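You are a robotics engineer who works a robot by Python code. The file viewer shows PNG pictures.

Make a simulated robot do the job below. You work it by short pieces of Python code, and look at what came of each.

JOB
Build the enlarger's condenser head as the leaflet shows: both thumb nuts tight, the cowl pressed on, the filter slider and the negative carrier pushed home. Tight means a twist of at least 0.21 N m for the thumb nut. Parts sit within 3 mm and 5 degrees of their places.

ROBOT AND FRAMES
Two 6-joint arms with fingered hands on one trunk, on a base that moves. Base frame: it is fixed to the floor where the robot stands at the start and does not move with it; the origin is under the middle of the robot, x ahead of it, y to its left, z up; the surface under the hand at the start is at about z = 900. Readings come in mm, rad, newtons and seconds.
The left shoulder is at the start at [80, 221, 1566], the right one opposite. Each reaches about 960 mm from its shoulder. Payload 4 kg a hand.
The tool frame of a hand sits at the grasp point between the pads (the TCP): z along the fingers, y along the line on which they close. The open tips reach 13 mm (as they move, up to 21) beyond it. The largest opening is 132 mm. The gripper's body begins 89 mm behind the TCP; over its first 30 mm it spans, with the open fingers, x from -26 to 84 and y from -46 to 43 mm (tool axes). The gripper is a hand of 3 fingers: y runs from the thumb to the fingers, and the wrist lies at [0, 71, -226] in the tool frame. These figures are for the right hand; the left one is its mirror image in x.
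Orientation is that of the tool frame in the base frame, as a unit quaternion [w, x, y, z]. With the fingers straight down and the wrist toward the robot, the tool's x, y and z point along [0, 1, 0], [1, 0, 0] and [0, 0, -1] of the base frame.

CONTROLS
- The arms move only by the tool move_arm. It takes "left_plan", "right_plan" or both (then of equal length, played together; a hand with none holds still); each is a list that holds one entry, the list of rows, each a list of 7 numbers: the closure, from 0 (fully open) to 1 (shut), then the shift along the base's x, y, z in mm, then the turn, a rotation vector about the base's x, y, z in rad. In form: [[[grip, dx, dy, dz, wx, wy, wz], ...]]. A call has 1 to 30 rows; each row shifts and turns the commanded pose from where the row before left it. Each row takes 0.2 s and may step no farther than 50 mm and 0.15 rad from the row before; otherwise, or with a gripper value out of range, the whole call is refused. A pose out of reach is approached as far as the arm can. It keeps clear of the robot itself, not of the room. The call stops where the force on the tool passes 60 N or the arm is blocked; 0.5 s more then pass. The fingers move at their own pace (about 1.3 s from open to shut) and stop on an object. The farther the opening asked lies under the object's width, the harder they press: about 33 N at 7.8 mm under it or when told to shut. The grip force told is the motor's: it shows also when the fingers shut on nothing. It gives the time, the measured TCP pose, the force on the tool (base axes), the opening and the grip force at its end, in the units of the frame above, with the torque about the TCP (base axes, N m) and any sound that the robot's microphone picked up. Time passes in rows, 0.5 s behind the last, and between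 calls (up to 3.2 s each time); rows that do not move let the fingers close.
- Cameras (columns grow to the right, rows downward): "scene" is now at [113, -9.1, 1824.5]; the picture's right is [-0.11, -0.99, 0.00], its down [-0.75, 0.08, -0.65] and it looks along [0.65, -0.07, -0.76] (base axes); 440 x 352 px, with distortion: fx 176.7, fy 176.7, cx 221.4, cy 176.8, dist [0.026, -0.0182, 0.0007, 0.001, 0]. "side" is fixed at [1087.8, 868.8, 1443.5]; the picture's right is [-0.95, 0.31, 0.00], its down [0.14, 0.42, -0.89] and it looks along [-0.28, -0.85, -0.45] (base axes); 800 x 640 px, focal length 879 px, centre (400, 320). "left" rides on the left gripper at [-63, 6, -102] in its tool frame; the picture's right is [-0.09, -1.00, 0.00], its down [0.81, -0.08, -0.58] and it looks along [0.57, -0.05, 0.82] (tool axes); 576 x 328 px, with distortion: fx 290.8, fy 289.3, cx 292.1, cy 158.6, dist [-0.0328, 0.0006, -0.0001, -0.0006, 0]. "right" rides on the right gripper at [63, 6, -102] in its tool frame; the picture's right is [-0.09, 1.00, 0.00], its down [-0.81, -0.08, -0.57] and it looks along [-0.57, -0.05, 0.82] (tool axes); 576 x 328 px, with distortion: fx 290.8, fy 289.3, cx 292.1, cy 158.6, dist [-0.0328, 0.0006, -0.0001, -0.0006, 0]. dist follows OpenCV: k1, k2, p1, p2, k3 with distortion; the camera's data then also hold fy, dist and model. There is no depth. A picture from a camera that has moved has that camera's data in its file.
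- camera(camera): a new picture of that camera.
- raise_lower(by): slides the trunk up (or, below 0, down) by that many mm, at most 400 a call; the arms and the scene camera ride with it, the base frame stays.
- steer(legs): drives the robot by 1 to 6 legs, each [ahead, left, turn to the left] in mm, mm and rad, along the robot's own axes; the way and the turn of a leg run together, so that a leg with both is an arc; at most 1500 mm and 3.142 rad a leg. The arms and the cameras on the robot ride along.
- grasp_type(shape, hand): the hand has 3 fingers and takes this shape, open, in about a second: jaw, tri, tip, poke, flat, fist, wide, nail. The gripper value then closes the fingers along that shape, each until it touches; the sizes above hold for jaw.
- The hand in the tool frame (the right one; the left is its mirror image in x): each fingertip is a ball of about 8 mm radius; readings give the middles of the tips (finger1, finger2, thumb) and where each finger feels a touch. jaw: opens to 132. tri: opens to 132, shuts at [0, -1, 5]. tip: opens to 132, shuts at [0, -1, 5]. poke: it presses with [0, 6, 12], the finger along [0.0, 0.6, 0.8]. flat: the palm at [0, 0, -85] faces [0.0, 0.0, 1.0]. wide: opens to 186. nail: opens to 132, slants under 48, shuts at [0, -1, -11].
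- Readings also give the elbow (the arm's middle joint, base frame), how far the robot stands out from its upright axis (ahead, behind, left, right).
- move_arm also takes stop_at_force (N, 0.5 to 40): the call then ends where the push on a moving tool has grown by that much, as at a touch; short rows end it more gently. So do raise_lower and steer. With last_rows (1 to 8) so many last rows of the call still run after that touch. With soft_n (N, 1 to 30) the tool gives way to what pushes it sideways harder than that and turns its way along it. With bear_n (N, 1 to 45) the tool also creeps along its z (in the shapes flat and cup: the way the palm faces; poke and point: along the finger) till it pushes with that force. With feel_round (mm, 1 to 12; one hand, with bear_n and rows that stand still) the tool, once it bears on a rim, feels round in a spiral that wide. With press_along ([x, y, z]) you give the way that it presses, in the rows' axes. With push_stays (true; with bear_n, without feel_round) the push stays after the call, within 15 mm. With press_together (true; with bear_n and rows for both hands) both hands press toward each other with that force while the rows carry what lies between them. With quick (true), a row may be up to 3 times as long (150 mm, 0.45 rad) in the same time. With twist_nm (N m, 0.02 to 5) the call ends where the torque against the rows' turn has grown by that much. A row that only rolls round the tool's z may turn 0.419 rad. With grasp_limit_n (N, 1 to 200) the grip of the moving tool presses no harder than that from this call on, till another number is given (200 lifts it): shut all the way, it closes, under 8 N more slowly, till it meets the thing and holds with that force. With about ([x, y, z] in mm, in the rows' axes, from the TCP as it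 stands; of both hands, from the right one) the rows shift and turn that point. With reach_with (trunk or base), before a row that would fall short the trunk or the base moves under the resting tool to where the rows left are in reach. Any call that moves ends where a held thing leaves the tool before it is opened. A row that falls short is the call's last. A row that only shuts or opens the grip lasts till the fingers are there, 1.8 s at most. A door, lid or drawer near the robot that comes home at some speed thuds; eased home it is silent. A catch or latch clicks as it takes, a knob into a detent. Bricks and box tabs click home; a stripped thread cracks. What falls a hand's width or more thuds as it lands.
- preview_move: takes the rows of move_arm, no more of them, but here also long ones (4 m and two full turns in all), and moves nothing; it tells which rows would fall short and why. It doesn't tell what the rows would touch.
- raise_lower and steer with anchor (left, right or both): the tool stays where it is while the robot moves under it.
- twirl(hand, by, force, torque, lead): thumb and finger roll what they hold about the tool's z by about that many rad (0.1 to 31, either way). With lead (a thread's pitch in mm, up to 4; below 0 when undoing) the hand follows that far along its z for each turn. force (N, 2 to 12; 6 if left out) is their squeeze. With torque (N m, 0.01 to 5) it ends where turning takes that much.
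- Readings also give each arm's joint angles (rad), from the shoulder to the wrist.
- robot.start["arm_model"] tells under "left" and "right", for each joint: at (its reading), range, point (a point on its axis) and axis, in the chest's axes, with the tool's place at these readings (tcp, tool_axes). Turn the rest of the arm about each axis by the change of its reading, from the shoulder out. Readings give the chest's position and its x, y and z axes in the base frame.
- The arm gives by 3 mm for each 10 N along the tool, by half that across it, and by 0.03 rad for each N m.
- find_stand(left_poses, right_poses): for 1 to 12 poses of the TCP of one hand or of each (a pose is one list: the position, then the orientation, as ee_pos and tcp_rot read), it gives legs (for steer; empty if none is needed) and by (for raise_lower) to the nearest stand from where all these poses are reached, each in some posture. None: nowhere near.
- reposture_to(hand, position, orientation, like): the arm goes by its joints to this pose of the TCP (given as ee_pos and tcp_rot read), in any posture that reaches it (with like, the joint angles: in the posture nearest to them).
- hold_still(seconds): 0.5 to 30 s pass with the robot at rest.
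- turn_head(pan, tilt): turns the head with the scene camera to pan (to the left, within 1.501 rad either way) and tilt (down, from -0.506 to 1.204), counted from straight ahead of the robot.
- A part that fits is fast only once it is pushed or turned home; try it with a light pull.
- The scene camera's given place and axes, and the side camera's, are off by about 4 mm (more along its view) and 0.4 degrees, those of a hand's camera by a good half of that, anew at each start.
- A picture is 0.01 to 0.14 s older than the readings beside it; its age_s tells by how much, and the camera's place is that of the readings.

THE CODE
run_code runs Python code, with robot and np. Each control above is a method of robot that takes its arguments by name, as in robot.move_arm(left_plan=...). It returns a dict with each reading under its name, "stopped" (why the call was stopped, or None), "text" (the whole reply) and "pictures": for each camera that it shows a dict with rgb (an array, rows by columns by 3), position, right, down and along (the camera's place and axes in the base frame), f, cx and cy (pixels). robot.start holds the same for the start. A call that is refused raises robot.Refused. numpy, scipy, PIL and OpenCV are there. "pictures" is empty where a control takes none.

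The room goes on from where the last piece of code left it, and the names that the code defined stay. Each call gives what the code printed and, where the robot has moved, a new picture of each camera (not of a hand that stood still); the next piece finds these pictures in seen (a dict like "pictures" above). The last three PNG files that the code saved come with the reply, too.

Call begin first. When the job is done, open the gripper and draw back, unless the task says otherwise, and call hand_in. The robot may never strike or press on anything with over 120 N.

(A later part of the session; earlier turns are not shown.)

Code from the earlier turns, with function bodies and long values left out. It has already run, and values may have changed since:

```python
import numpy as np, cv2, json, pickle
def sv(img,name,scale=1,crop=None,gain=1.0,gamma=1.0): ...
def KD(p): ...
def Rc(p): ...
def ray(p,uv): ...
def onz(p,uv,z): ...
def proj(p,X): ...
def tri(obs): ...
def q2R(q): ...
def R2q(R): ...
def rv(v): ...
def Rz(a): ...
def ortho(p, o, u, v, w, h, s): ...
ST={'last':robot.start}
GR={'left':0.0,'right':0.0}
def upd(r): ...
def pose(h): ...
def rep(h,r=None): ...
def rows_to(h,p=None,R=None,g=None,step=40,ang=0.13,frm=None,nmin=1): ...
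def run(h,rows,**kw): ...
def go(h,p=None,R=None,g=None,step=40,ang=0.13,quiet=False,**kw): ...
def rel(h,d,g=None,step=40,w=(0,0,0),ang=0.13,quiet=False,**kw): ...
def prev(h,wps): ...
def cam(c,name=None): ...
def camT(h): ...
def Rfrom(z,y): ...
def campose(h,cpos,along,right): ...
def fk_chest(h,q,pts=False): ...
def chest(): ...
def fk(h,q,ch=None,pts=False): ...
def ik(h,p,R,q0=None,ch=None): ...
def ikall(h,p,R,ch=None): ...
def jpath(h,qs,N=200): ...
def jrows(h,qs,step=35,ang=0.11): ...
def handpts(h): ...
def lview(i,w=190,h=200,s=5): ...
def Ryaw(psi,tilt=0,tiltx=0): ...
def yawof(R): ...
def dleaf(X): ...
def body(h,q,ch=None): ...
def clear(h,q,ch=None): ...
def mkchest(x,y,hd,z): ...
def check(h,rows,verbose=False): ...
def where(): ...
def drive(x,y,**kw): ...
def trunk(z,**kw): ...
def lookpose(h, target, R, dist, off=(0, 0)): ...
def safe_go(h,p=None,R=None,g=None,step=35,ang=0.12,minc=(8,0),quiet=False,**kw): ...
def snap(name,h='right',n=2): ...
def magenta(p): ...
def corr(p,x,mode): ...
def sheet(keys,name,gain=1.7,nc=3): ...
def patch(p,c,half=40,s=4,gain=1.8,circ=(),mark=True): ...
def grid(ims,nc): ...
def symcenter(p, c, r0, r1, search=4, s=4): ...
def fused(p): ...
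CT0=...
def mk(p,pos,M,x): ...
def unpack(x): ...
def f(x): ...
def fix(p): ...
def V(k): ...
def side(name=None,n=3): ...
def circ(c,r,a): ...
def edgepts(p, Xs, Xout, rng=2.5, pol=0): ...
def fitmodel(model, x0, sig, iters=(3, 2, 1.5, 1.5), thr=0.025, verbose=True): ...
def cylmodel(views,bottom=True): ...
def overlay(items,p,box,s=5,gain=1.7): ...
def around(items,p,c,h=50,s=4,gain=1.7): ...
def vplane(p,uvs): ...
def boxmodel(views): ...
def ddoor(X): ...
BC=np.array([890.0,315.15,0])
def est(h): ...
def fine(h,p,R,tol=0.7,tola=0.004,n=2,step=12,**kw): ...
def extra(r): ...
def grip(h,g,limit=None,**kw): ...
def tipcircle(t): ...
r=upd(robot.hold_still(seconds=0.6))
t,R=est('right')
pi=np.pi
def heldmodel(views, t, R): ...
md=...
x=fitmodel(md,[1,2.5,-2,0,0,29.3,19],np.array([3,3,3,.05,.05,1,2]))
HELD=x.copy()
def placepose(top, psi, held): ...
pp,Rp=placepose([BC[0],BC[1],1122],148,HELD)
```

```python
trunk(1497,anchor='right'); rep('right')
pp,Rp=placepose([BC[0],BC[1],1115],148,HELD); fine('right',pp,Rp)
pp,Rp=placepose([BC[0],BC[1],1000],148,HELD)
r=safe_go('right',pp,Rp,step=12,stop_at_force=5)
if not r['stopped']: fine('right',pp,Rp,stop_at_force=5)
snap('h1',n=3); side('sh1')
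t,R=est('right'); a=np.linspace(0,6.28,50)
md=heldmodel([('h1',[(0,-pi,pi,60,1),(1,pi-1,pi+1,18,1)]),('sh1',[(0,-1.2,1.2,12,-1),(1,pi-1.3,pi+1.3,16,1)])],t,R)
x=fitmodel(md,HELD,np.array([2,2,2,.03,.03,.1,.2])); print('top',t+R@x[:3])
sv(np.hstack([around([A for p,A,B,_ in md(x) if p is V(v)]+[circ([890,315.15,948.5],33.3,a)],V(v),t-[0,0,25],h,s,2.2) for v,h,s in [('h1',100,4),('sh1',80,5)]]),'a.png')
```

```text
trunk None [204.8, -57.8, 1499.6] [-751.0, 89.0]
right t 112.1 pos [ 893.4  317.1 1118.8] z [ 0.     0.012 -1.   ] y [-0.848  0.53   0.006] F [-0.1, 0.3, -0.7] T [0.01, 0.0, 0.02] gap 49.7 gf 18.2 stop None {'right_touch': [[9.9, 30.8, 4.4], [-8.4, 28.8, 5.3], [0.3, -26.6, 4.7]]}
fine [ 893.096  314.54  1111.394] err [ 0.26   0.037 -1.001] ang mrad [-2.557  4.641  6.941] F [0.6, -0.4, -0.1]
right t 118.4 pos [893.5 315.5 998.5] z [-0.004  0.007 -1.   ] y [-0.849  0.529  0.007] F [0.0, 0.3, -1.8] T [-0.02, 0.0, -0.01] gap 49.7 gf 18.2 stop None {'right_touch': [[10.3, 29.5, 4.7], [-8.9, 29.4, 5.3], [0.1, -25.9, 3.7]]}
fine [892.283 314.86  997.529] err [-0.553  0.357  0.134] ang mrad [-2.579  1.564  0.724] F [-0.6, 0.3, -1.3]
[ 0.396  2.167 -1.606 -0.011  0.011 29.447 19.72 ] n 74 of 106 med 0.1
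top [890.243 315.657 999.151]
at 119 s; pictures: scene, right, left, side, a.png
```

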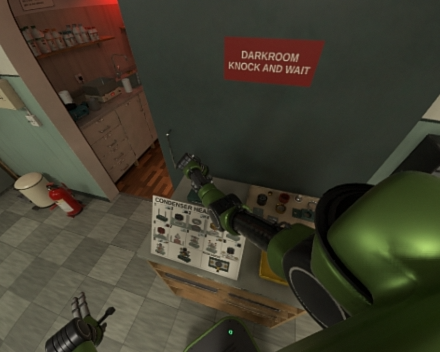

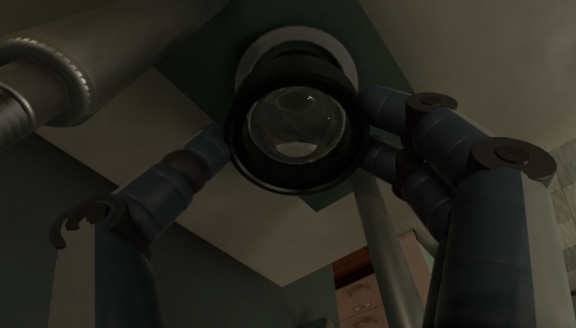

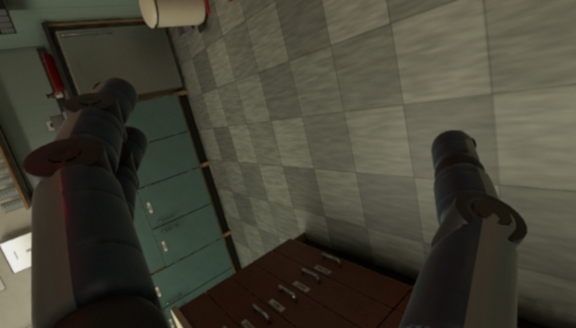

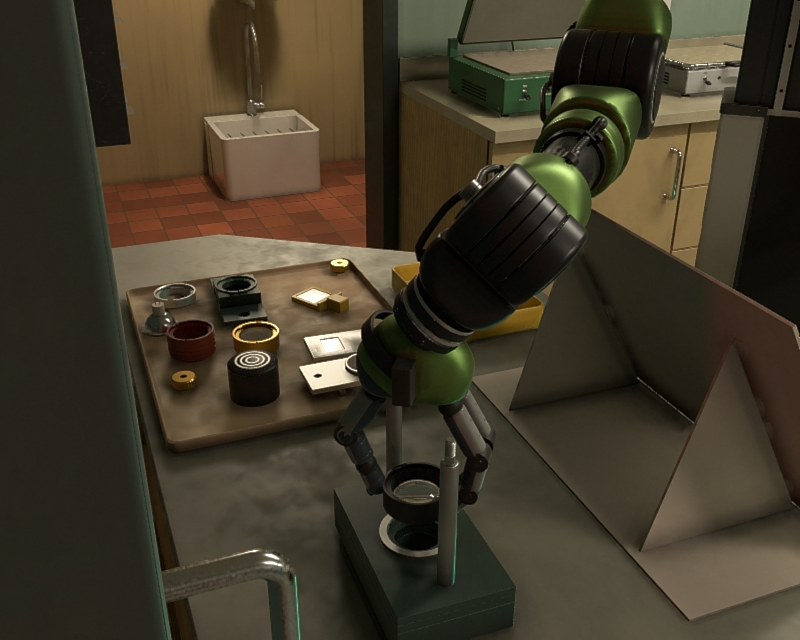

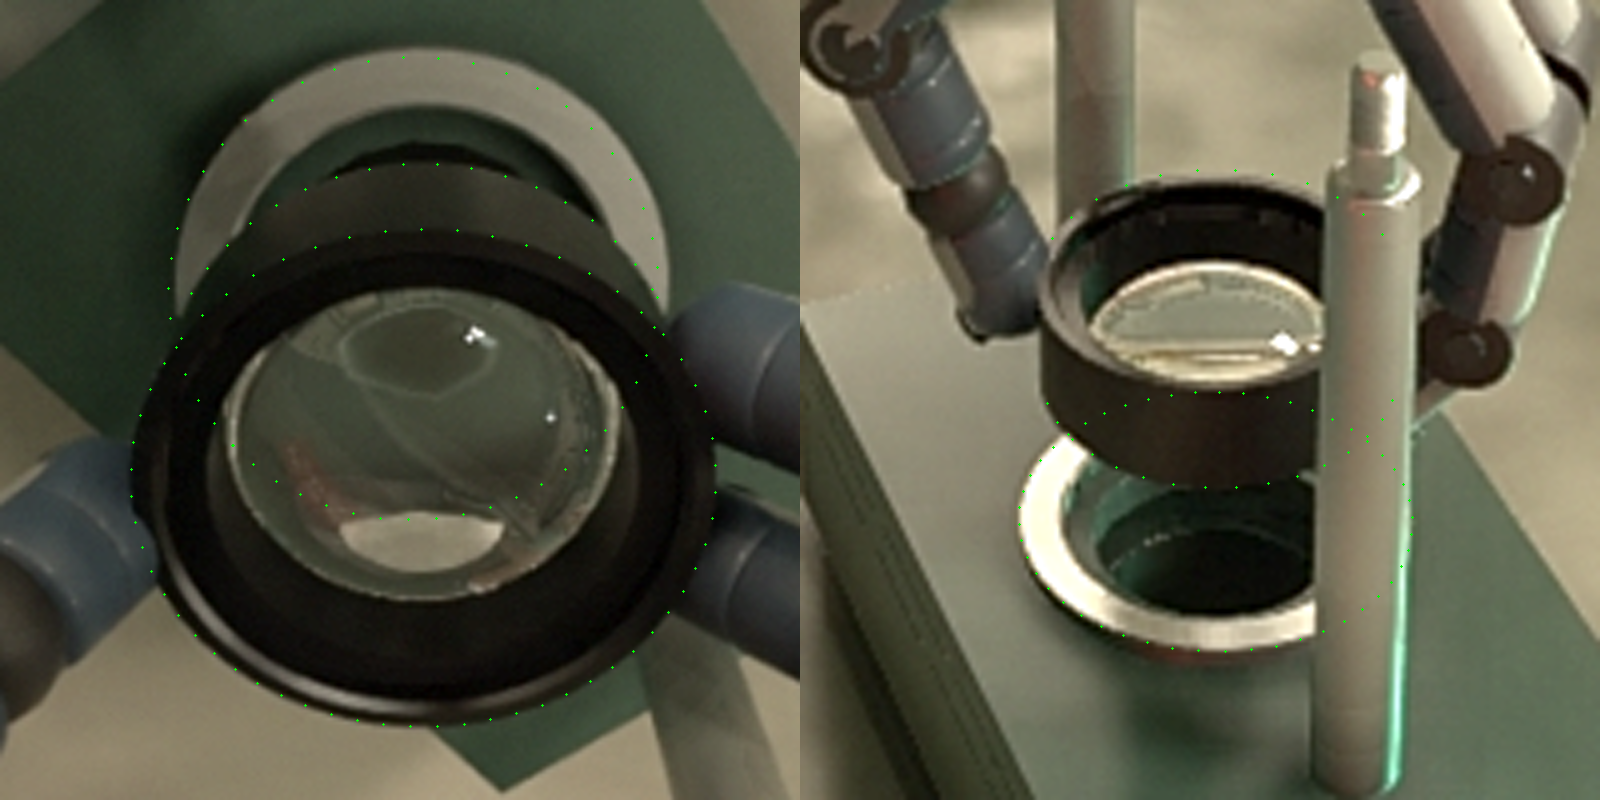

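```python
HELD[:5]=(HELD[:5]+x[:5])/2
pp,Rp=placepose([BC[0],BC[1],977],148,HELD); fine('right',pp,Rp,step=6,stop_at_force=5)
def press(h,dist,f=5,step=1.5,d=(0,0,-1),**kw):
    n=int(np.ceil(dist/step)); d=np.array(d,float)*step
    r=run(h,[[GR[h],float(d[0]),float(d[1]),float(d[2]),0,0,0]]*n,stop_at_force=f,**kw); t,R=est(h)
    print('press',t,R[:,2],'F',r[h+'_ft_force'],'T',r[h+'_ft_torque'],(r['stopped'] or '')[:40],[l for l in extra(r) if 'sound' in l or 'hear' in l]); return r,t,R
r,t,R=press('right',13,5); print('top',t+R@HELD[:3]); print(extra(r))
sv(around([circ([890,315.15,968.1],29.4,a)],side('sh2'),[890,315,965],70,6),'a.png')
```

```text
fine [893.284 313.409 974.861] err [ 0.826 -1.012 -0.051] ang mrad [1.006 4.041 1.78 ] F [0.5, 0.6, -0.5]
press [893.842 314.706 967.106] [ 0.004  0.007 -1.   ] F [-1.4, -1.0, 1.6] T [-0.01, -0.01, -0.02] stopped in row 8 (right hand): the force []
top [891.387 315.431 969.2  ]
['right_ft_force: [-1.4, -1.0, 1.6]', 'right_ft_torque: [-0.01, -0.01, -0.02]', 'right_finger_gap: 49.7', 'right_grasp_force: 18.2', 'right_fingertips: [[12.8, 35.2, 4.9], [-11.5, 33.8, 4.9], [0.1, -32.2, 4.2]]', 'right_touch: [[9.9, 30.2, 4.4], [-9.1, 29.1, 5.2], [0.1, -26.2, 3.8]]', "stopped in row 8 (right hand): the force on the tool changed by as much as was asked; the commanded pose now lies on the row's line, as far along as the tool got"]
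at 123 s; pictures: scene, right, side, a.png
```

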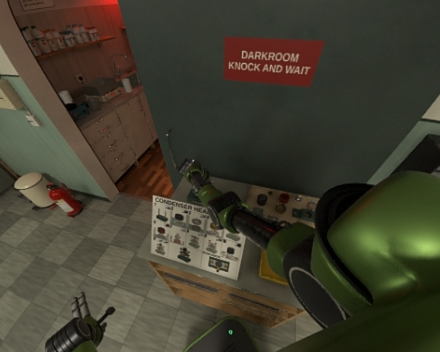

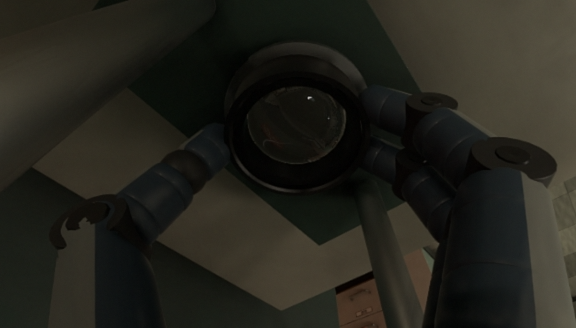

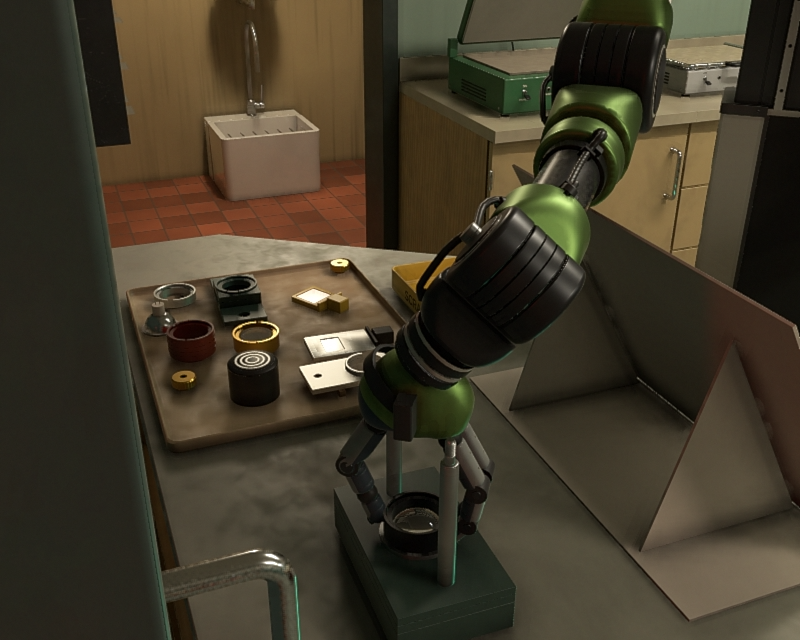

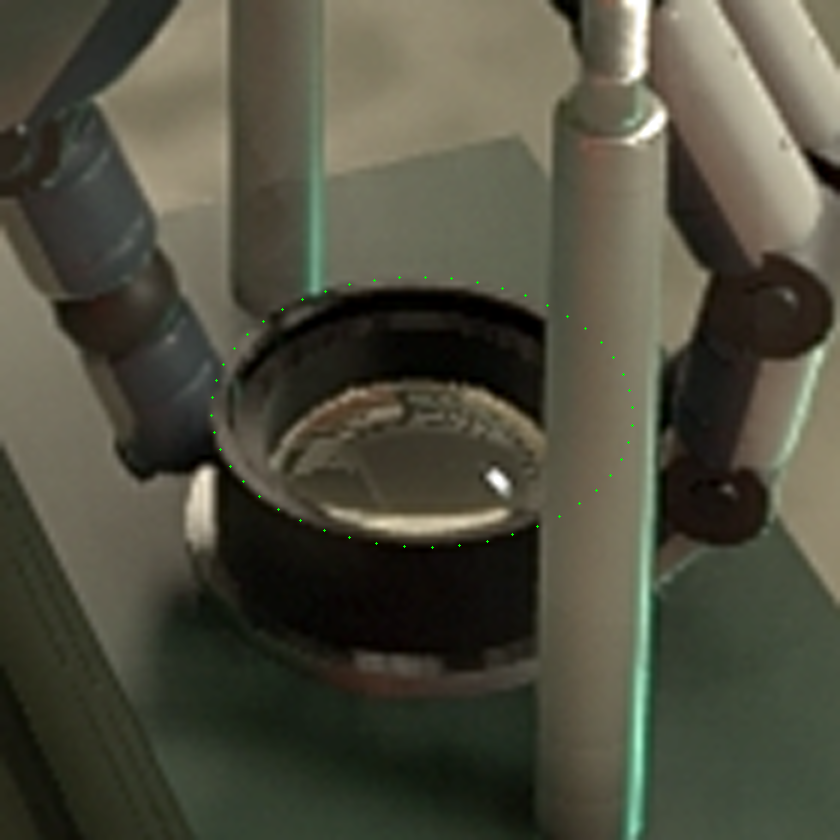

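```python
r=grip('right',0.46)
t,R=est('right')
r=safe_go('right',t+[0,0,50],Ryaw(148),step=8,stop_at_force=5); snap('k2')
r=safe_go('right',t+[0,0,155],Ryaw(148),step=20); side('sk2')
ims=[patch(V('k2'),[890,315.15,968.1],45,6,2.5,circ=[29.4]),patch(V('sk2'),[890,315.15,968.1],45,6,2,circ=[29.4]),around([],V('sk2'),[890,315,960],54,5)]
sv(np.hstack(ims),'a.png')
```

```text
['right_ft_force: [0.0, -0.3, -0.3]', 'right_mean force: [-0.38, -0.01, 0.59]', 'right_ft_torque: [0.01, -0.02, 0.01]', 'right_finger_gap: 71.3', 'right_grasp_force: 0.0', 'right_fingertips: [[12.2, 43.5, 4.2], [-12.1, 43.9, 4.6], [0.9, -44.9, 4.5]]']
right t 127.5 pos [ 892.9  314.6 1015.9] z [ 0.005 -0.002 -1.   ] y [-0.849  0.528 -0.005] F [0.5, -1.2, 0.2] T [0.0, 0.03, 0.0] gap 71.3 gf 0.0 stop None {}
right t 129.1 pos [ 893.5  314.3 1121.7] z [ 0.005 -0.002 -1.   ] y [-0.849  0.528 -0.005] F [-0.2, 0.8, -0.1] T [0.01, 0.05, 0.04] gap 71.3 gf 0.1 stop None {}
at 129 s; pictures: scene, right, side, a.png
```

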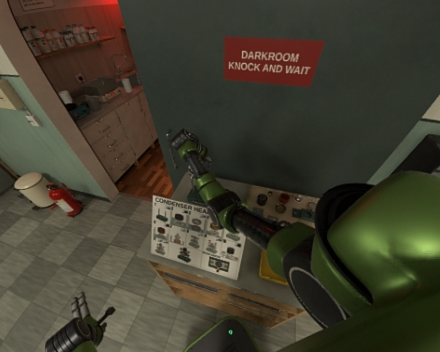

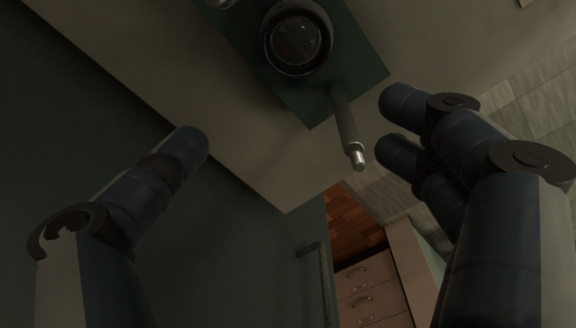

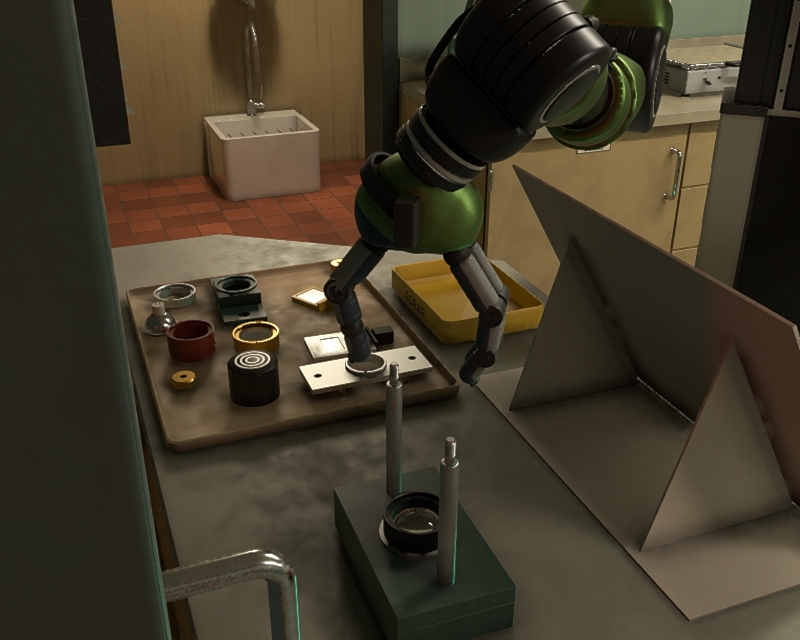

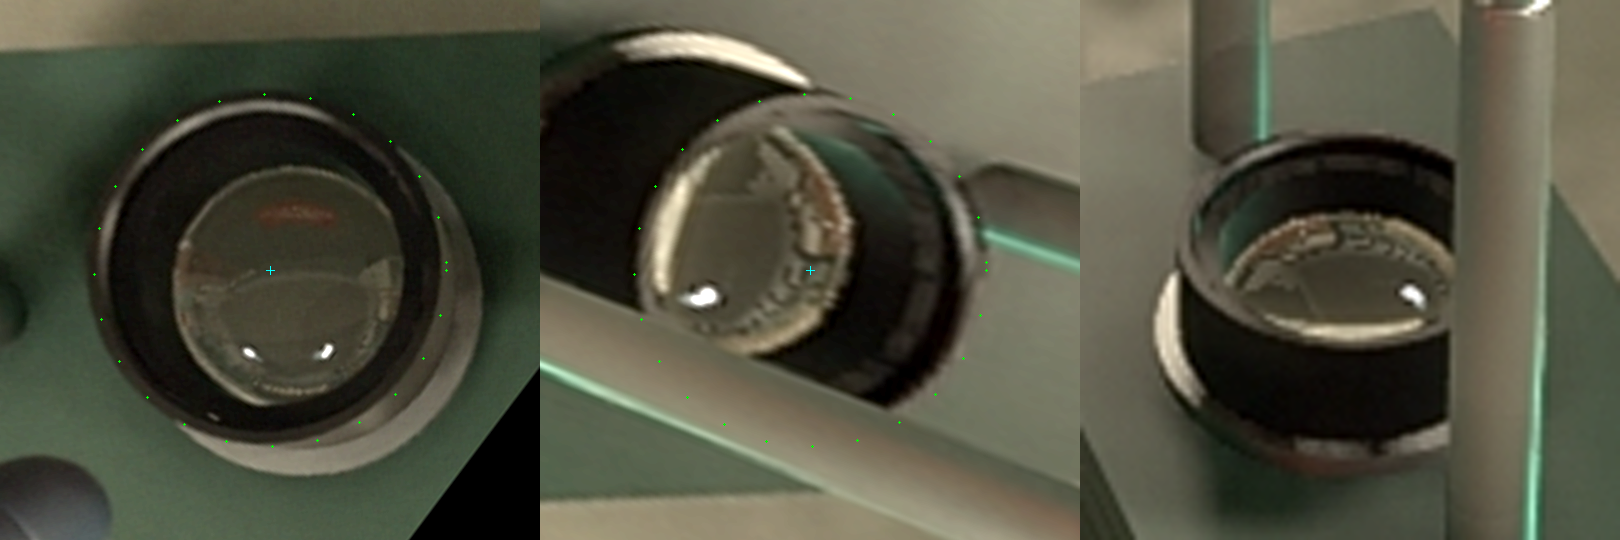

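```python
trunk(1585,anchor='right')
safe_go('right',[940,100,1125],Ryaw(140))
safe_go('right',[1000,-250,1060],Ryaw(126))
trunk(1540)
safe_go('right',[1039,-306,975],Ryaw(126),g=0.49); fine('right',[1039,-306,975],Ryaw(126))
snap('k3',n=3); side('sk3')
def footprint(v,c,psi,gap,z,half=75,s=5):
    im=patch(V(v),[c[0],c[1],z],half,s,2.0,circ=[29.4]); R=Ryaw(psi); y=gap/2+8
    for q,rr,col in [([12,y,0],8,(0,255,0)),([-12,y,0],8,(0,255,0)),([0,-y,0],8.5,(0,255,0)),([12,y+14,0],10,(255,255,0)),([-12,y+14,0],10,(255,255,0)),([0,-y-12,0],10,(255,255,0))]:
        w=R@np.array(q); cv2.circle(im,(int((half-w[1])*s),int((half-w[0])*s)),int(rr*s),col,1)
    return im
sv(np.hstack([footprint('k3',(1039,-306.3),126,67,921),footprint('d0',(1039,-306.3),126,67,916)]),'a.png')
```

```text
trunk None [203.2, -58.2, 1584.2] [-839.0, 1.0]
right t 133.1 pos [ 938.7  101.2 1125.2] z [-0.004  0.005 -1.   ] y [-0.767  0.642  0.006] F [-0.4, 0.5, -0.1] T [0.0, 0.0, -0.01] gap 71.3 gf 0.1 stop None {}
right t 136.3 pos [1002.7 -249.8 1061.3] z [ 0.001 -0.004 -1.   ] y [-0.584  0.812 -0.004] F [0.6, 0.3, 0.3] T [0.04, -0.02, 0.0] gap 71.3 gf 0.2 stop None {}
trunk None [204.2, -60.5, 1543.3] [-794.0, 46.0]
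right t 138.6 pos [1037.8 -306.9  975.6] z [-0.003  0.001 -1.   ] y [-0.584  0.812  0.003] F [-0.3, 0.1, -0.7] T [0.02, 0.01, 0.0] gap 66.1 gf 0.0 stop None {}
fine [1038.494 -304.224  973.773] err [-0.506  1.776 -1.227] ang mrad [ 1.091  2.166 -1.463] F [-0.7, 0.4, 0.1]
at 140 s; pictures: scene, right, left, side, a.png
```

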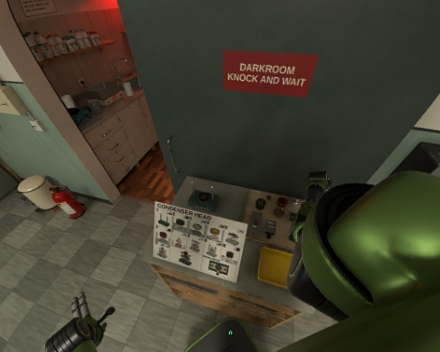

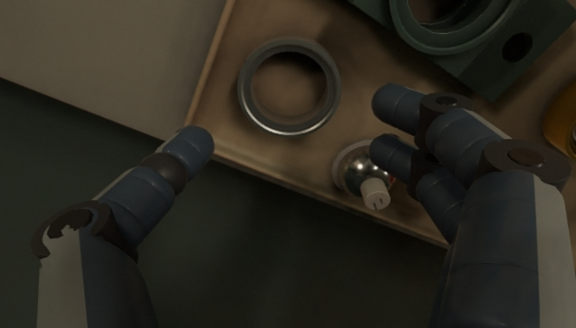

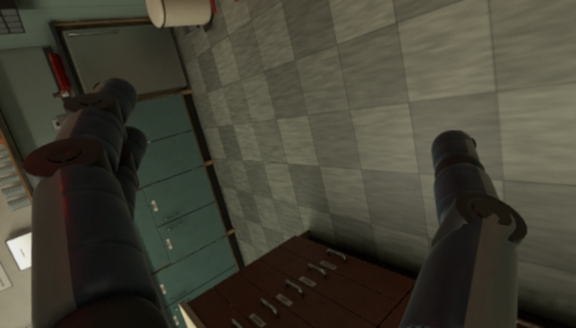

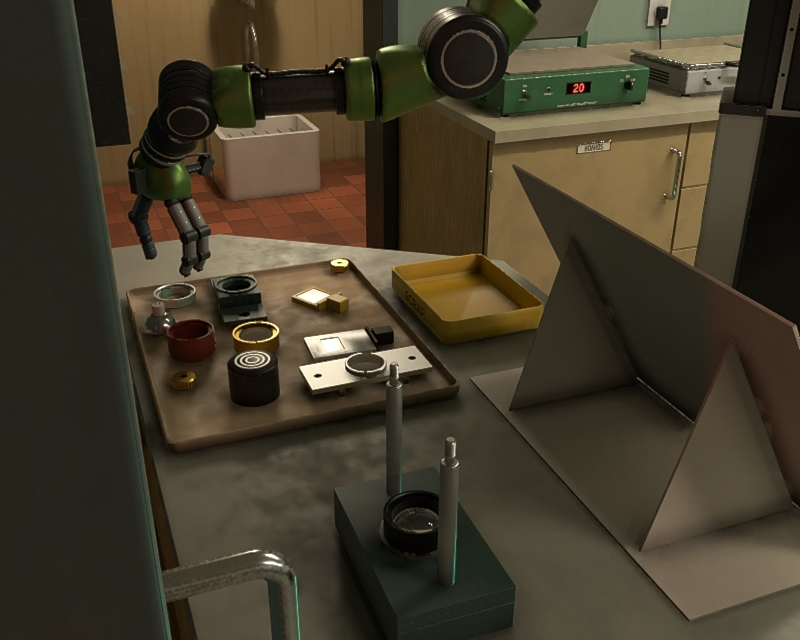

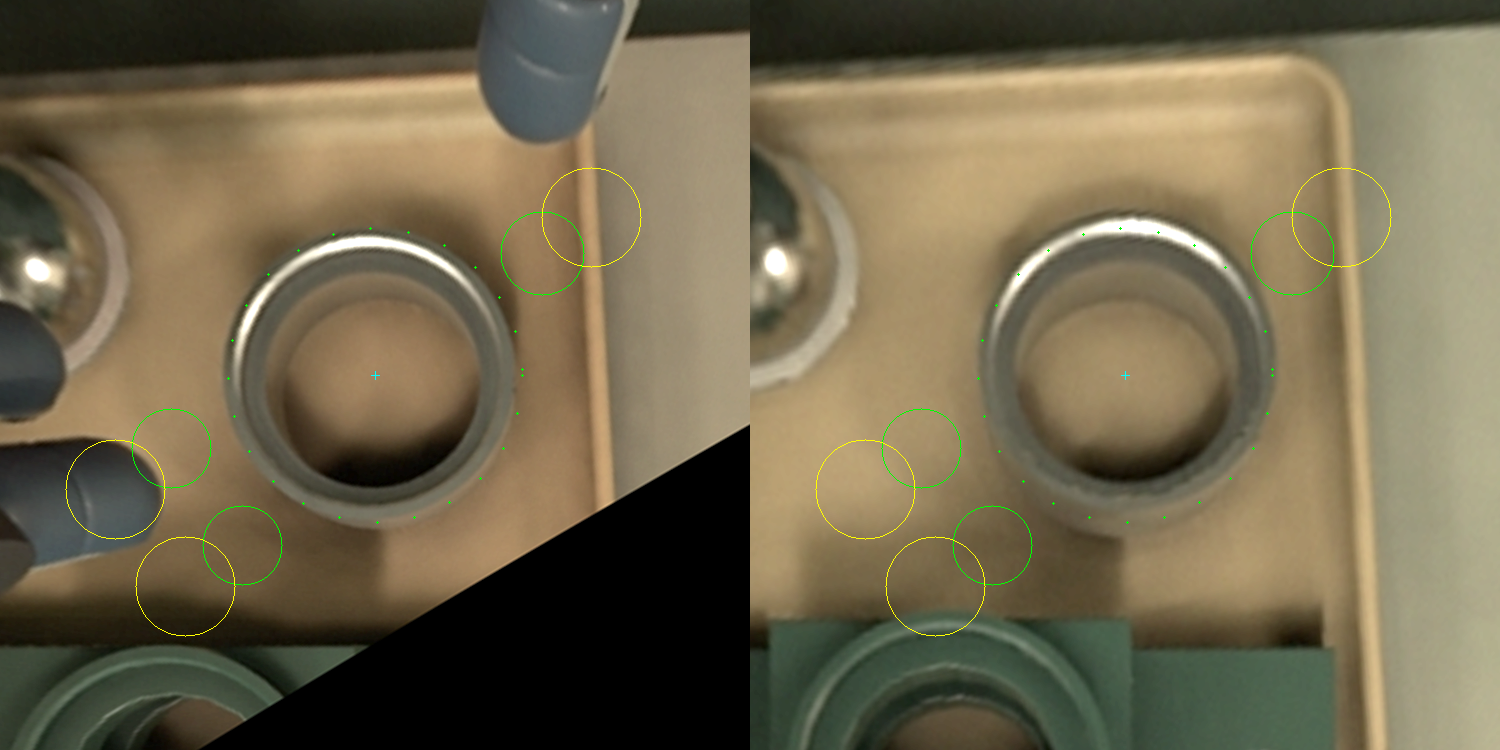

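```python
def intool(v,uv,ax,val):
    p=V(v); o,M=CT0['right']; R=Rc(p).T@M; t=p['position']-R@o
    d=R.T@ray(p,uv); return o+d*(val-o[ax])/d[ax]
print('distal knuckle',intool('k3',(446,102),0,22),'middle',intool('k3',(523,156),0,24))
md=cylmodel(['k3','d0','d1','d2','sk3']); print(fitmodel(md,[1039,-305.8,921.3,29.3,909.5],np.array([3,3,1,.2,1])))
run('right',[[0.505,0,0,0,0,0,0]]*2)
trunk(1520,anchor='right')
R=Ryaw(130)
fine('right',[1039.5,-305.5,945],R,step=8,stop_at_force=4)
r=fine('right',[1039.5,-305.5,921.5],R,step=2.5,n=1,stop_at_force=3); print(extra(ST['last']))
```

```text
distal knuckle [ 22.     50.341 -19.261] middle [ 24.     52.429 -52.118]
[1038.219 -305.91   920.447   28.728  910.356] n 152 of 176 med 0.425
[1038.219 -305.91   920.447   28.728  910.356]
trunk None [204.0, -59.5, 1520.2] [-772.0, 68.0]
fine [1039.124 -304.448  944.729] err [-0.376  1.052 -0.271] ang mrad [-1.057 -1.999  4.405] F [-1.0, 0.4, 0.0]
fine [1038.788 -305.98   922.797] err [-0.712 -0.48   1.297] ang mrad [-1.005  1.657 -1.844] F [-0.3, 0.1, -0.2]
['right_ft_force: [-0.3, 0.1, -0.2]', 'right_ft_torque: [-0.01, -0.04, 0.03]', 'right_finger_gap: 65.1', 'right_grasp_force: 0.1', 'right_fingertips: [[12.4, 39.8, 4.7], [-11.2, 40.3, 4.3], [-0.3, -42.1, 3.7]]']
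at 146 s; pictures: scene, right, left, side
```

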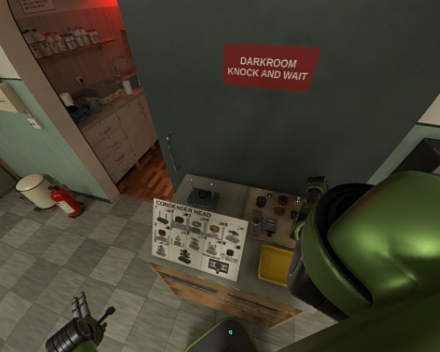

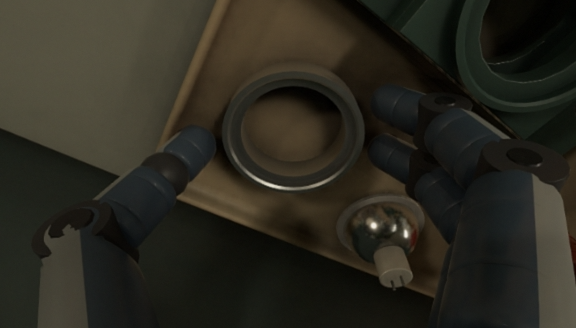

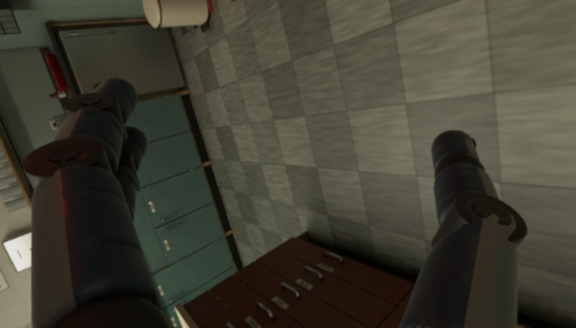

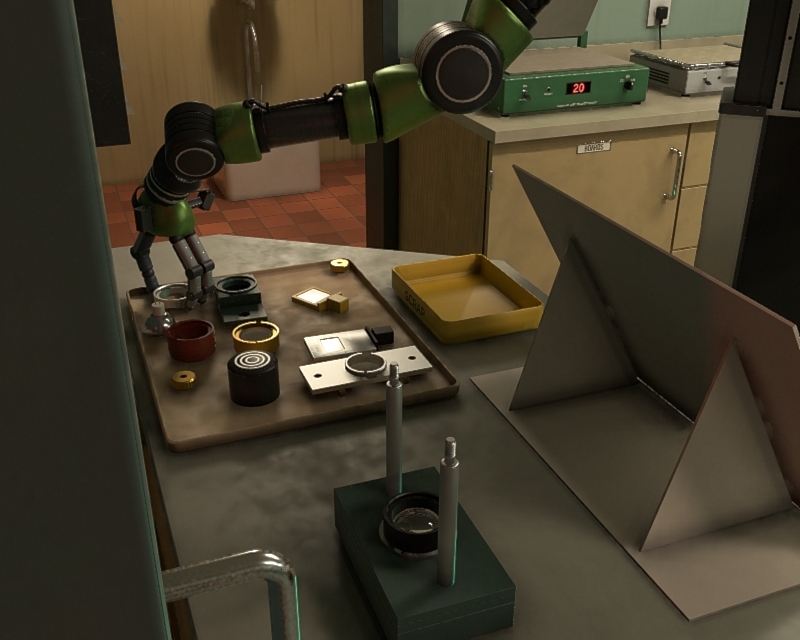

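```python
r,t,R=press('right',1.6,3,0.8); print(extra(r))
r=grip('right',0.75,12); print(tipcircle(r['right_fingertips']))
r=run('right',[[0.75,0,0,4,0,0,0]]*3+[[0.75,0,0,12,0,0,0]]*4,stop_at_force=8); print(extra(r))
trunk(1585)
safe_go('right',[940,100,1125],Ryaw(140),step=30)
pp,Rp=placepose([890,315.6,1118],148,[0.5,2,0,0,0]); safe_go('right',pp,Rp,step=25)
r=upd(robot.hold_still(seconds=0.5)); print(extra(r))
snap('h2',n=3); side('sh2'); t,R=est('right')
md=heldmodel([('h2',[(0,-pi,pi,60,0),(1,pi-1,pi+1,18,0)]),('sh2',[(0,-1.2,1.2,14,0),(1,pi-1.3,pi+1.3,16,0)])],t,R)
x=fitmodel(md,[0.5,2,0,0,0,29.35,12],np.array([3,3,3,.05,.05,.1,1])); print('top',t+R@x[:3])
sv(np.hstack([around([A for p,A,B,_ in md(x) if p is V(v)],V(v),t,h,s,2.0) for v,h,s in [('h2',100,4),('sh2',50,8)]]),'a.png')
```

```text
press [1039.334 -306.469  921.83 ] [-0.003 -0.002 -1.   ] F [0.5, 0.1, -0.5] T [-0.02, 0.01, 0.01]  []
['right_ft_force: [0.5, 0.1, -0.5]', 'right_ft_torque: [-0.02, 0.01, 0.01]', 'right_finger_gap: 65.1', 'right_grasp_force: 0.0', 'right_fingertips: [[12.4, 39.8, 4.7], [-11.2, 40.3, 4.3], [-0.3, -42.1, 3.7]]']
['right_ft_force: [0.3, -0.6, 0.1]', 'right_mean force: [0.07, 0.0, 0.16]', 'right_ft_torque: [-0.01, -0.01, -0.02]', 'right_finger_gap: 50.3', 'right_grasp_force: 12.5', 'right_fingertips: [[11.4, 34.1, 4.5], [-11.7, 34.5, 4.6], [-0.1, -33.1, 4.5]]', 'right_touch: [[8.8, 29.2, 4.1], [-8.8, 27.8, 6.2], [-0.2, -26.7, 3.9]]']
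(array([-0.716,  1.589]), np.float64(26.694967064470006))
['right_ft_force: [0.3, -0.6, 0.3]', 'right_ft_torque: [0.0, -0.02, -0.01]', 'right_finger_gap: 50.3', 'right_grasp_force: 11.1', 'right_fingertips: [[11.4, 34.1, 4.5], [-11.7, 34.5, 4.6], [-0.1, -33.1, 4.5]]', 'right_touch: [[8.3, 29.0, 5.4], [-9.4, 27.7, 4.6], [0.1, -26.9, 4.0]]']
trunk None [205.4, -60.8, 1583.7] [-837.0, 3.0]
right t 155.9 pos [ 937.9  100.3 1127.6] z [ 0.003 -0.001 -1.   ] y [-0.765  0.643 -0.003] F [-0.7, 0.3, -0.3] T [-0.04, -0.01, 0.01] gap 50.3 gf 12.1 stop None {'right_touch': [[8.8, 28.2, 5.3], [-8.7, 28.0, 4.6], [0.2, -27.1, 4.5]]}
right t 158.7 pos [ 893.7  316.9 1117. ] z [-0.004  0.003 -1.   ] y [-0.847  0.531  0.004] F [-0.8, 0.0, -0.4] T [-0.02, 0.01, 0.02] gap 49.9 gf 12.2 stop None {'right_touch': [[9.0, 27.5, 4.7], [-9.0, 27.3, 4.8], [0.2, -28.3, 4.1]]}
['right_ft_force: [0.1, 0.4, 0.1]', 'right_mean force: [-0.01, -0.04, -0.31]', 'right_ft_torque: [0.02, -0.01, 0.02]', 'right_finger_gap: 49.9', 'right_grasp_force: 12.1', 'right_fingertips: [[12.0, 33.2, 4.2], [-12.5, 33.2, 4.8], [-0.6, -34.0, 4.3]]', 'right_touch: [[10.0, 27.7, 5.5], [-9.0, 27.2, 5.0], [-0.3, -28.4, 3.9]]']
[-0.637  1.715  1.079  0.03   0.031 29.358 11.547] n 76 of 108 med 0.3
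top [ 892.917  317.3   1116.236]
at 159 s; pictures: scene, right, left, side, a.png
```

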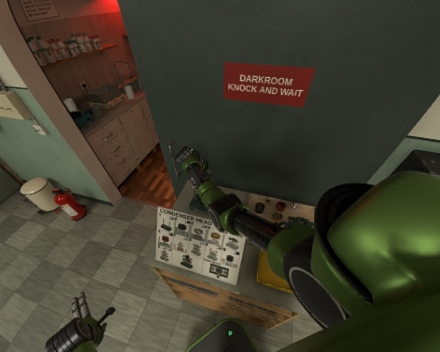

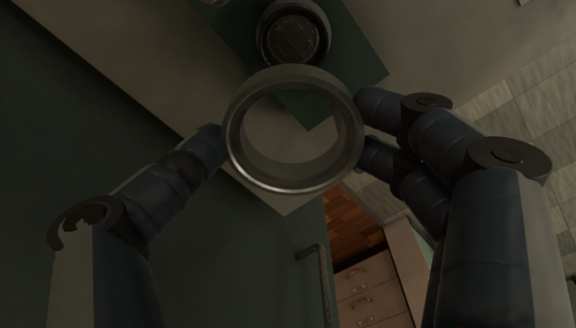

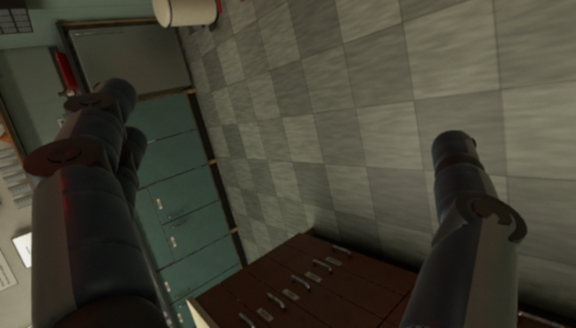

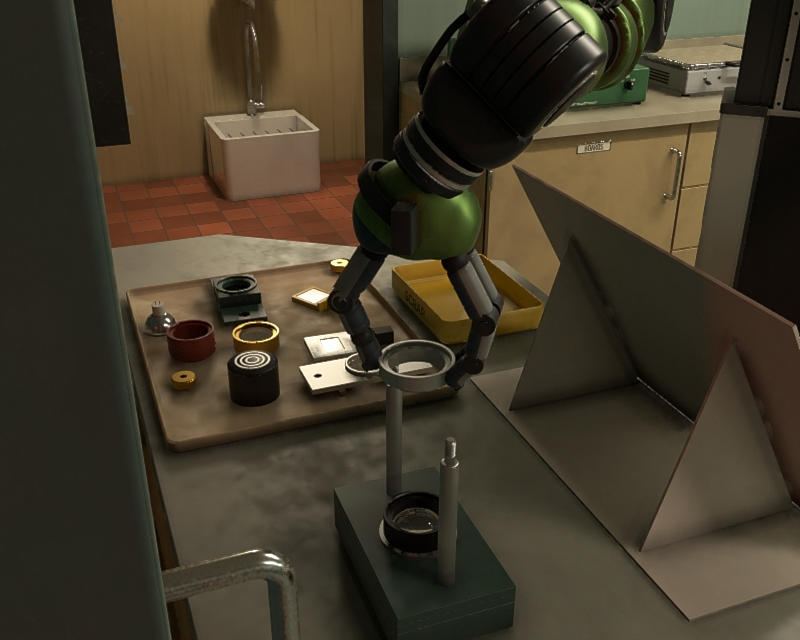

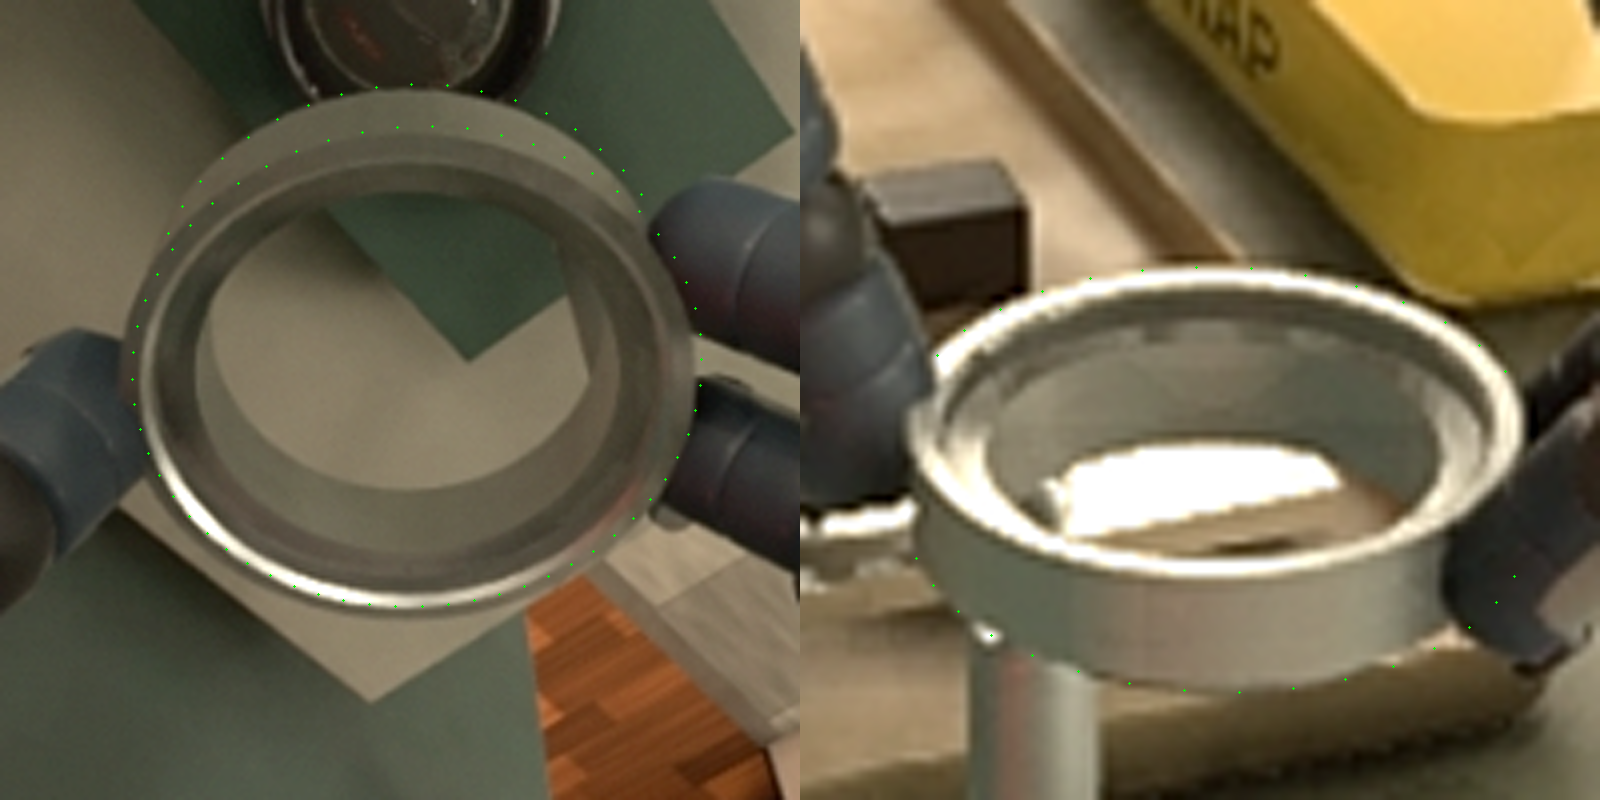

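```python
md=heldmodel([('h2',[(0,-pi,pi,60,0),(1,pi-1,pi+1,18,0)]),('sh2',[(0,-1.2,1.2,14,-1),(0,pi-1.2,pi+1,14,-1),(1,pi-1.3,pi+1.3,16,0)])],t,R)
x=fitmodel(md,[-1.2,0.6,0.2,0,0,29.35,11.7],np.array([1,1,1,.03,.03,.1,.5]),iters=(1.2,1,1),thr=0.012); print('top',t+R@x[:3])
sv(np.hstack([around([A for p,A,B,_ in md(x) if p is V(v)],V(v),t,h,s,2.0) for v,h,s in [('h2',100,4),('sh2',50,8)]]),'a.png')
HELD=x.copy()
trunk(1505,anchor='right')
pp,Rp=placepose([890,315.6,1100],148,HELD); fine('right',pp,Rp,n=1)
pp,Rp=placepose([890,315.6,1005],148,HELD)
r=safe_go('right',pp,Rp,step=12,stop_at_force=5)
if not r['stopped']: fine('right',pp,Rp,stop_at_force=5)
snap('h3',n=3); side('sh3'); t,R=est('right')
sv(np.hstack([around([A for p,A,B,_ in heldmodel([(v,[(0,-pi,pi,40,0)])],t,R)(HELD)]+[circ([890,315.6,968.1],29.4,a)],V(v),t-[0,0,15],h,s,2.4) for v,h,s in [('h3',100,4),('sh3',66,6)]][:1]+[around([A for p,A,B,_ in heldmodel([('sh3',[(0,-pi,pi,40,0)])],t,R)(HELD)]+[circ([890,315.6,968.1],29.4,a)],V('sh3'),t-[0,0,20],50,8,2)]),'b.png')
```

```text
[-1.307  0.51   0.319 -0.001  0.017 29.623 12.365] n 104 of 122 med 0.145
top [ 894.298  317.224 1116.989]
trunk None [204.2, -59.3, 1507.4] [-757.0, 83.0]
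fine [ 889.585  313.841 1100.585] err [-0.152 -0.377  0.288] ang mrad [-5.98  -4.484 -0.526] F [0.5, -0.3, 0.5]
right t 166.4 pos [ 891.2  314.1 1003.2] z [ 0.007  0.016 -1.   ] y [-0.848  0.53   0.002] F [0.6, 0.8, -0.7] T [0.03, 0.01, 0.0] gap 49.9 gf 12.4 stop None {'right_touch': [[9.8, 27.9, 5.2], [-8.5, 27.4, 4.8], [-0.2, -27.7, 3.8]]}
fine [ 890.057  314.177 1005.117] err [ 0.32  -0.041 -0.18 ] ang mrad [ 2.907  1.315 -0.896] F [-0.7, -0.2, -0.3]
at 167 s; pictures: scene, right, left, side, a.png, b.png
```

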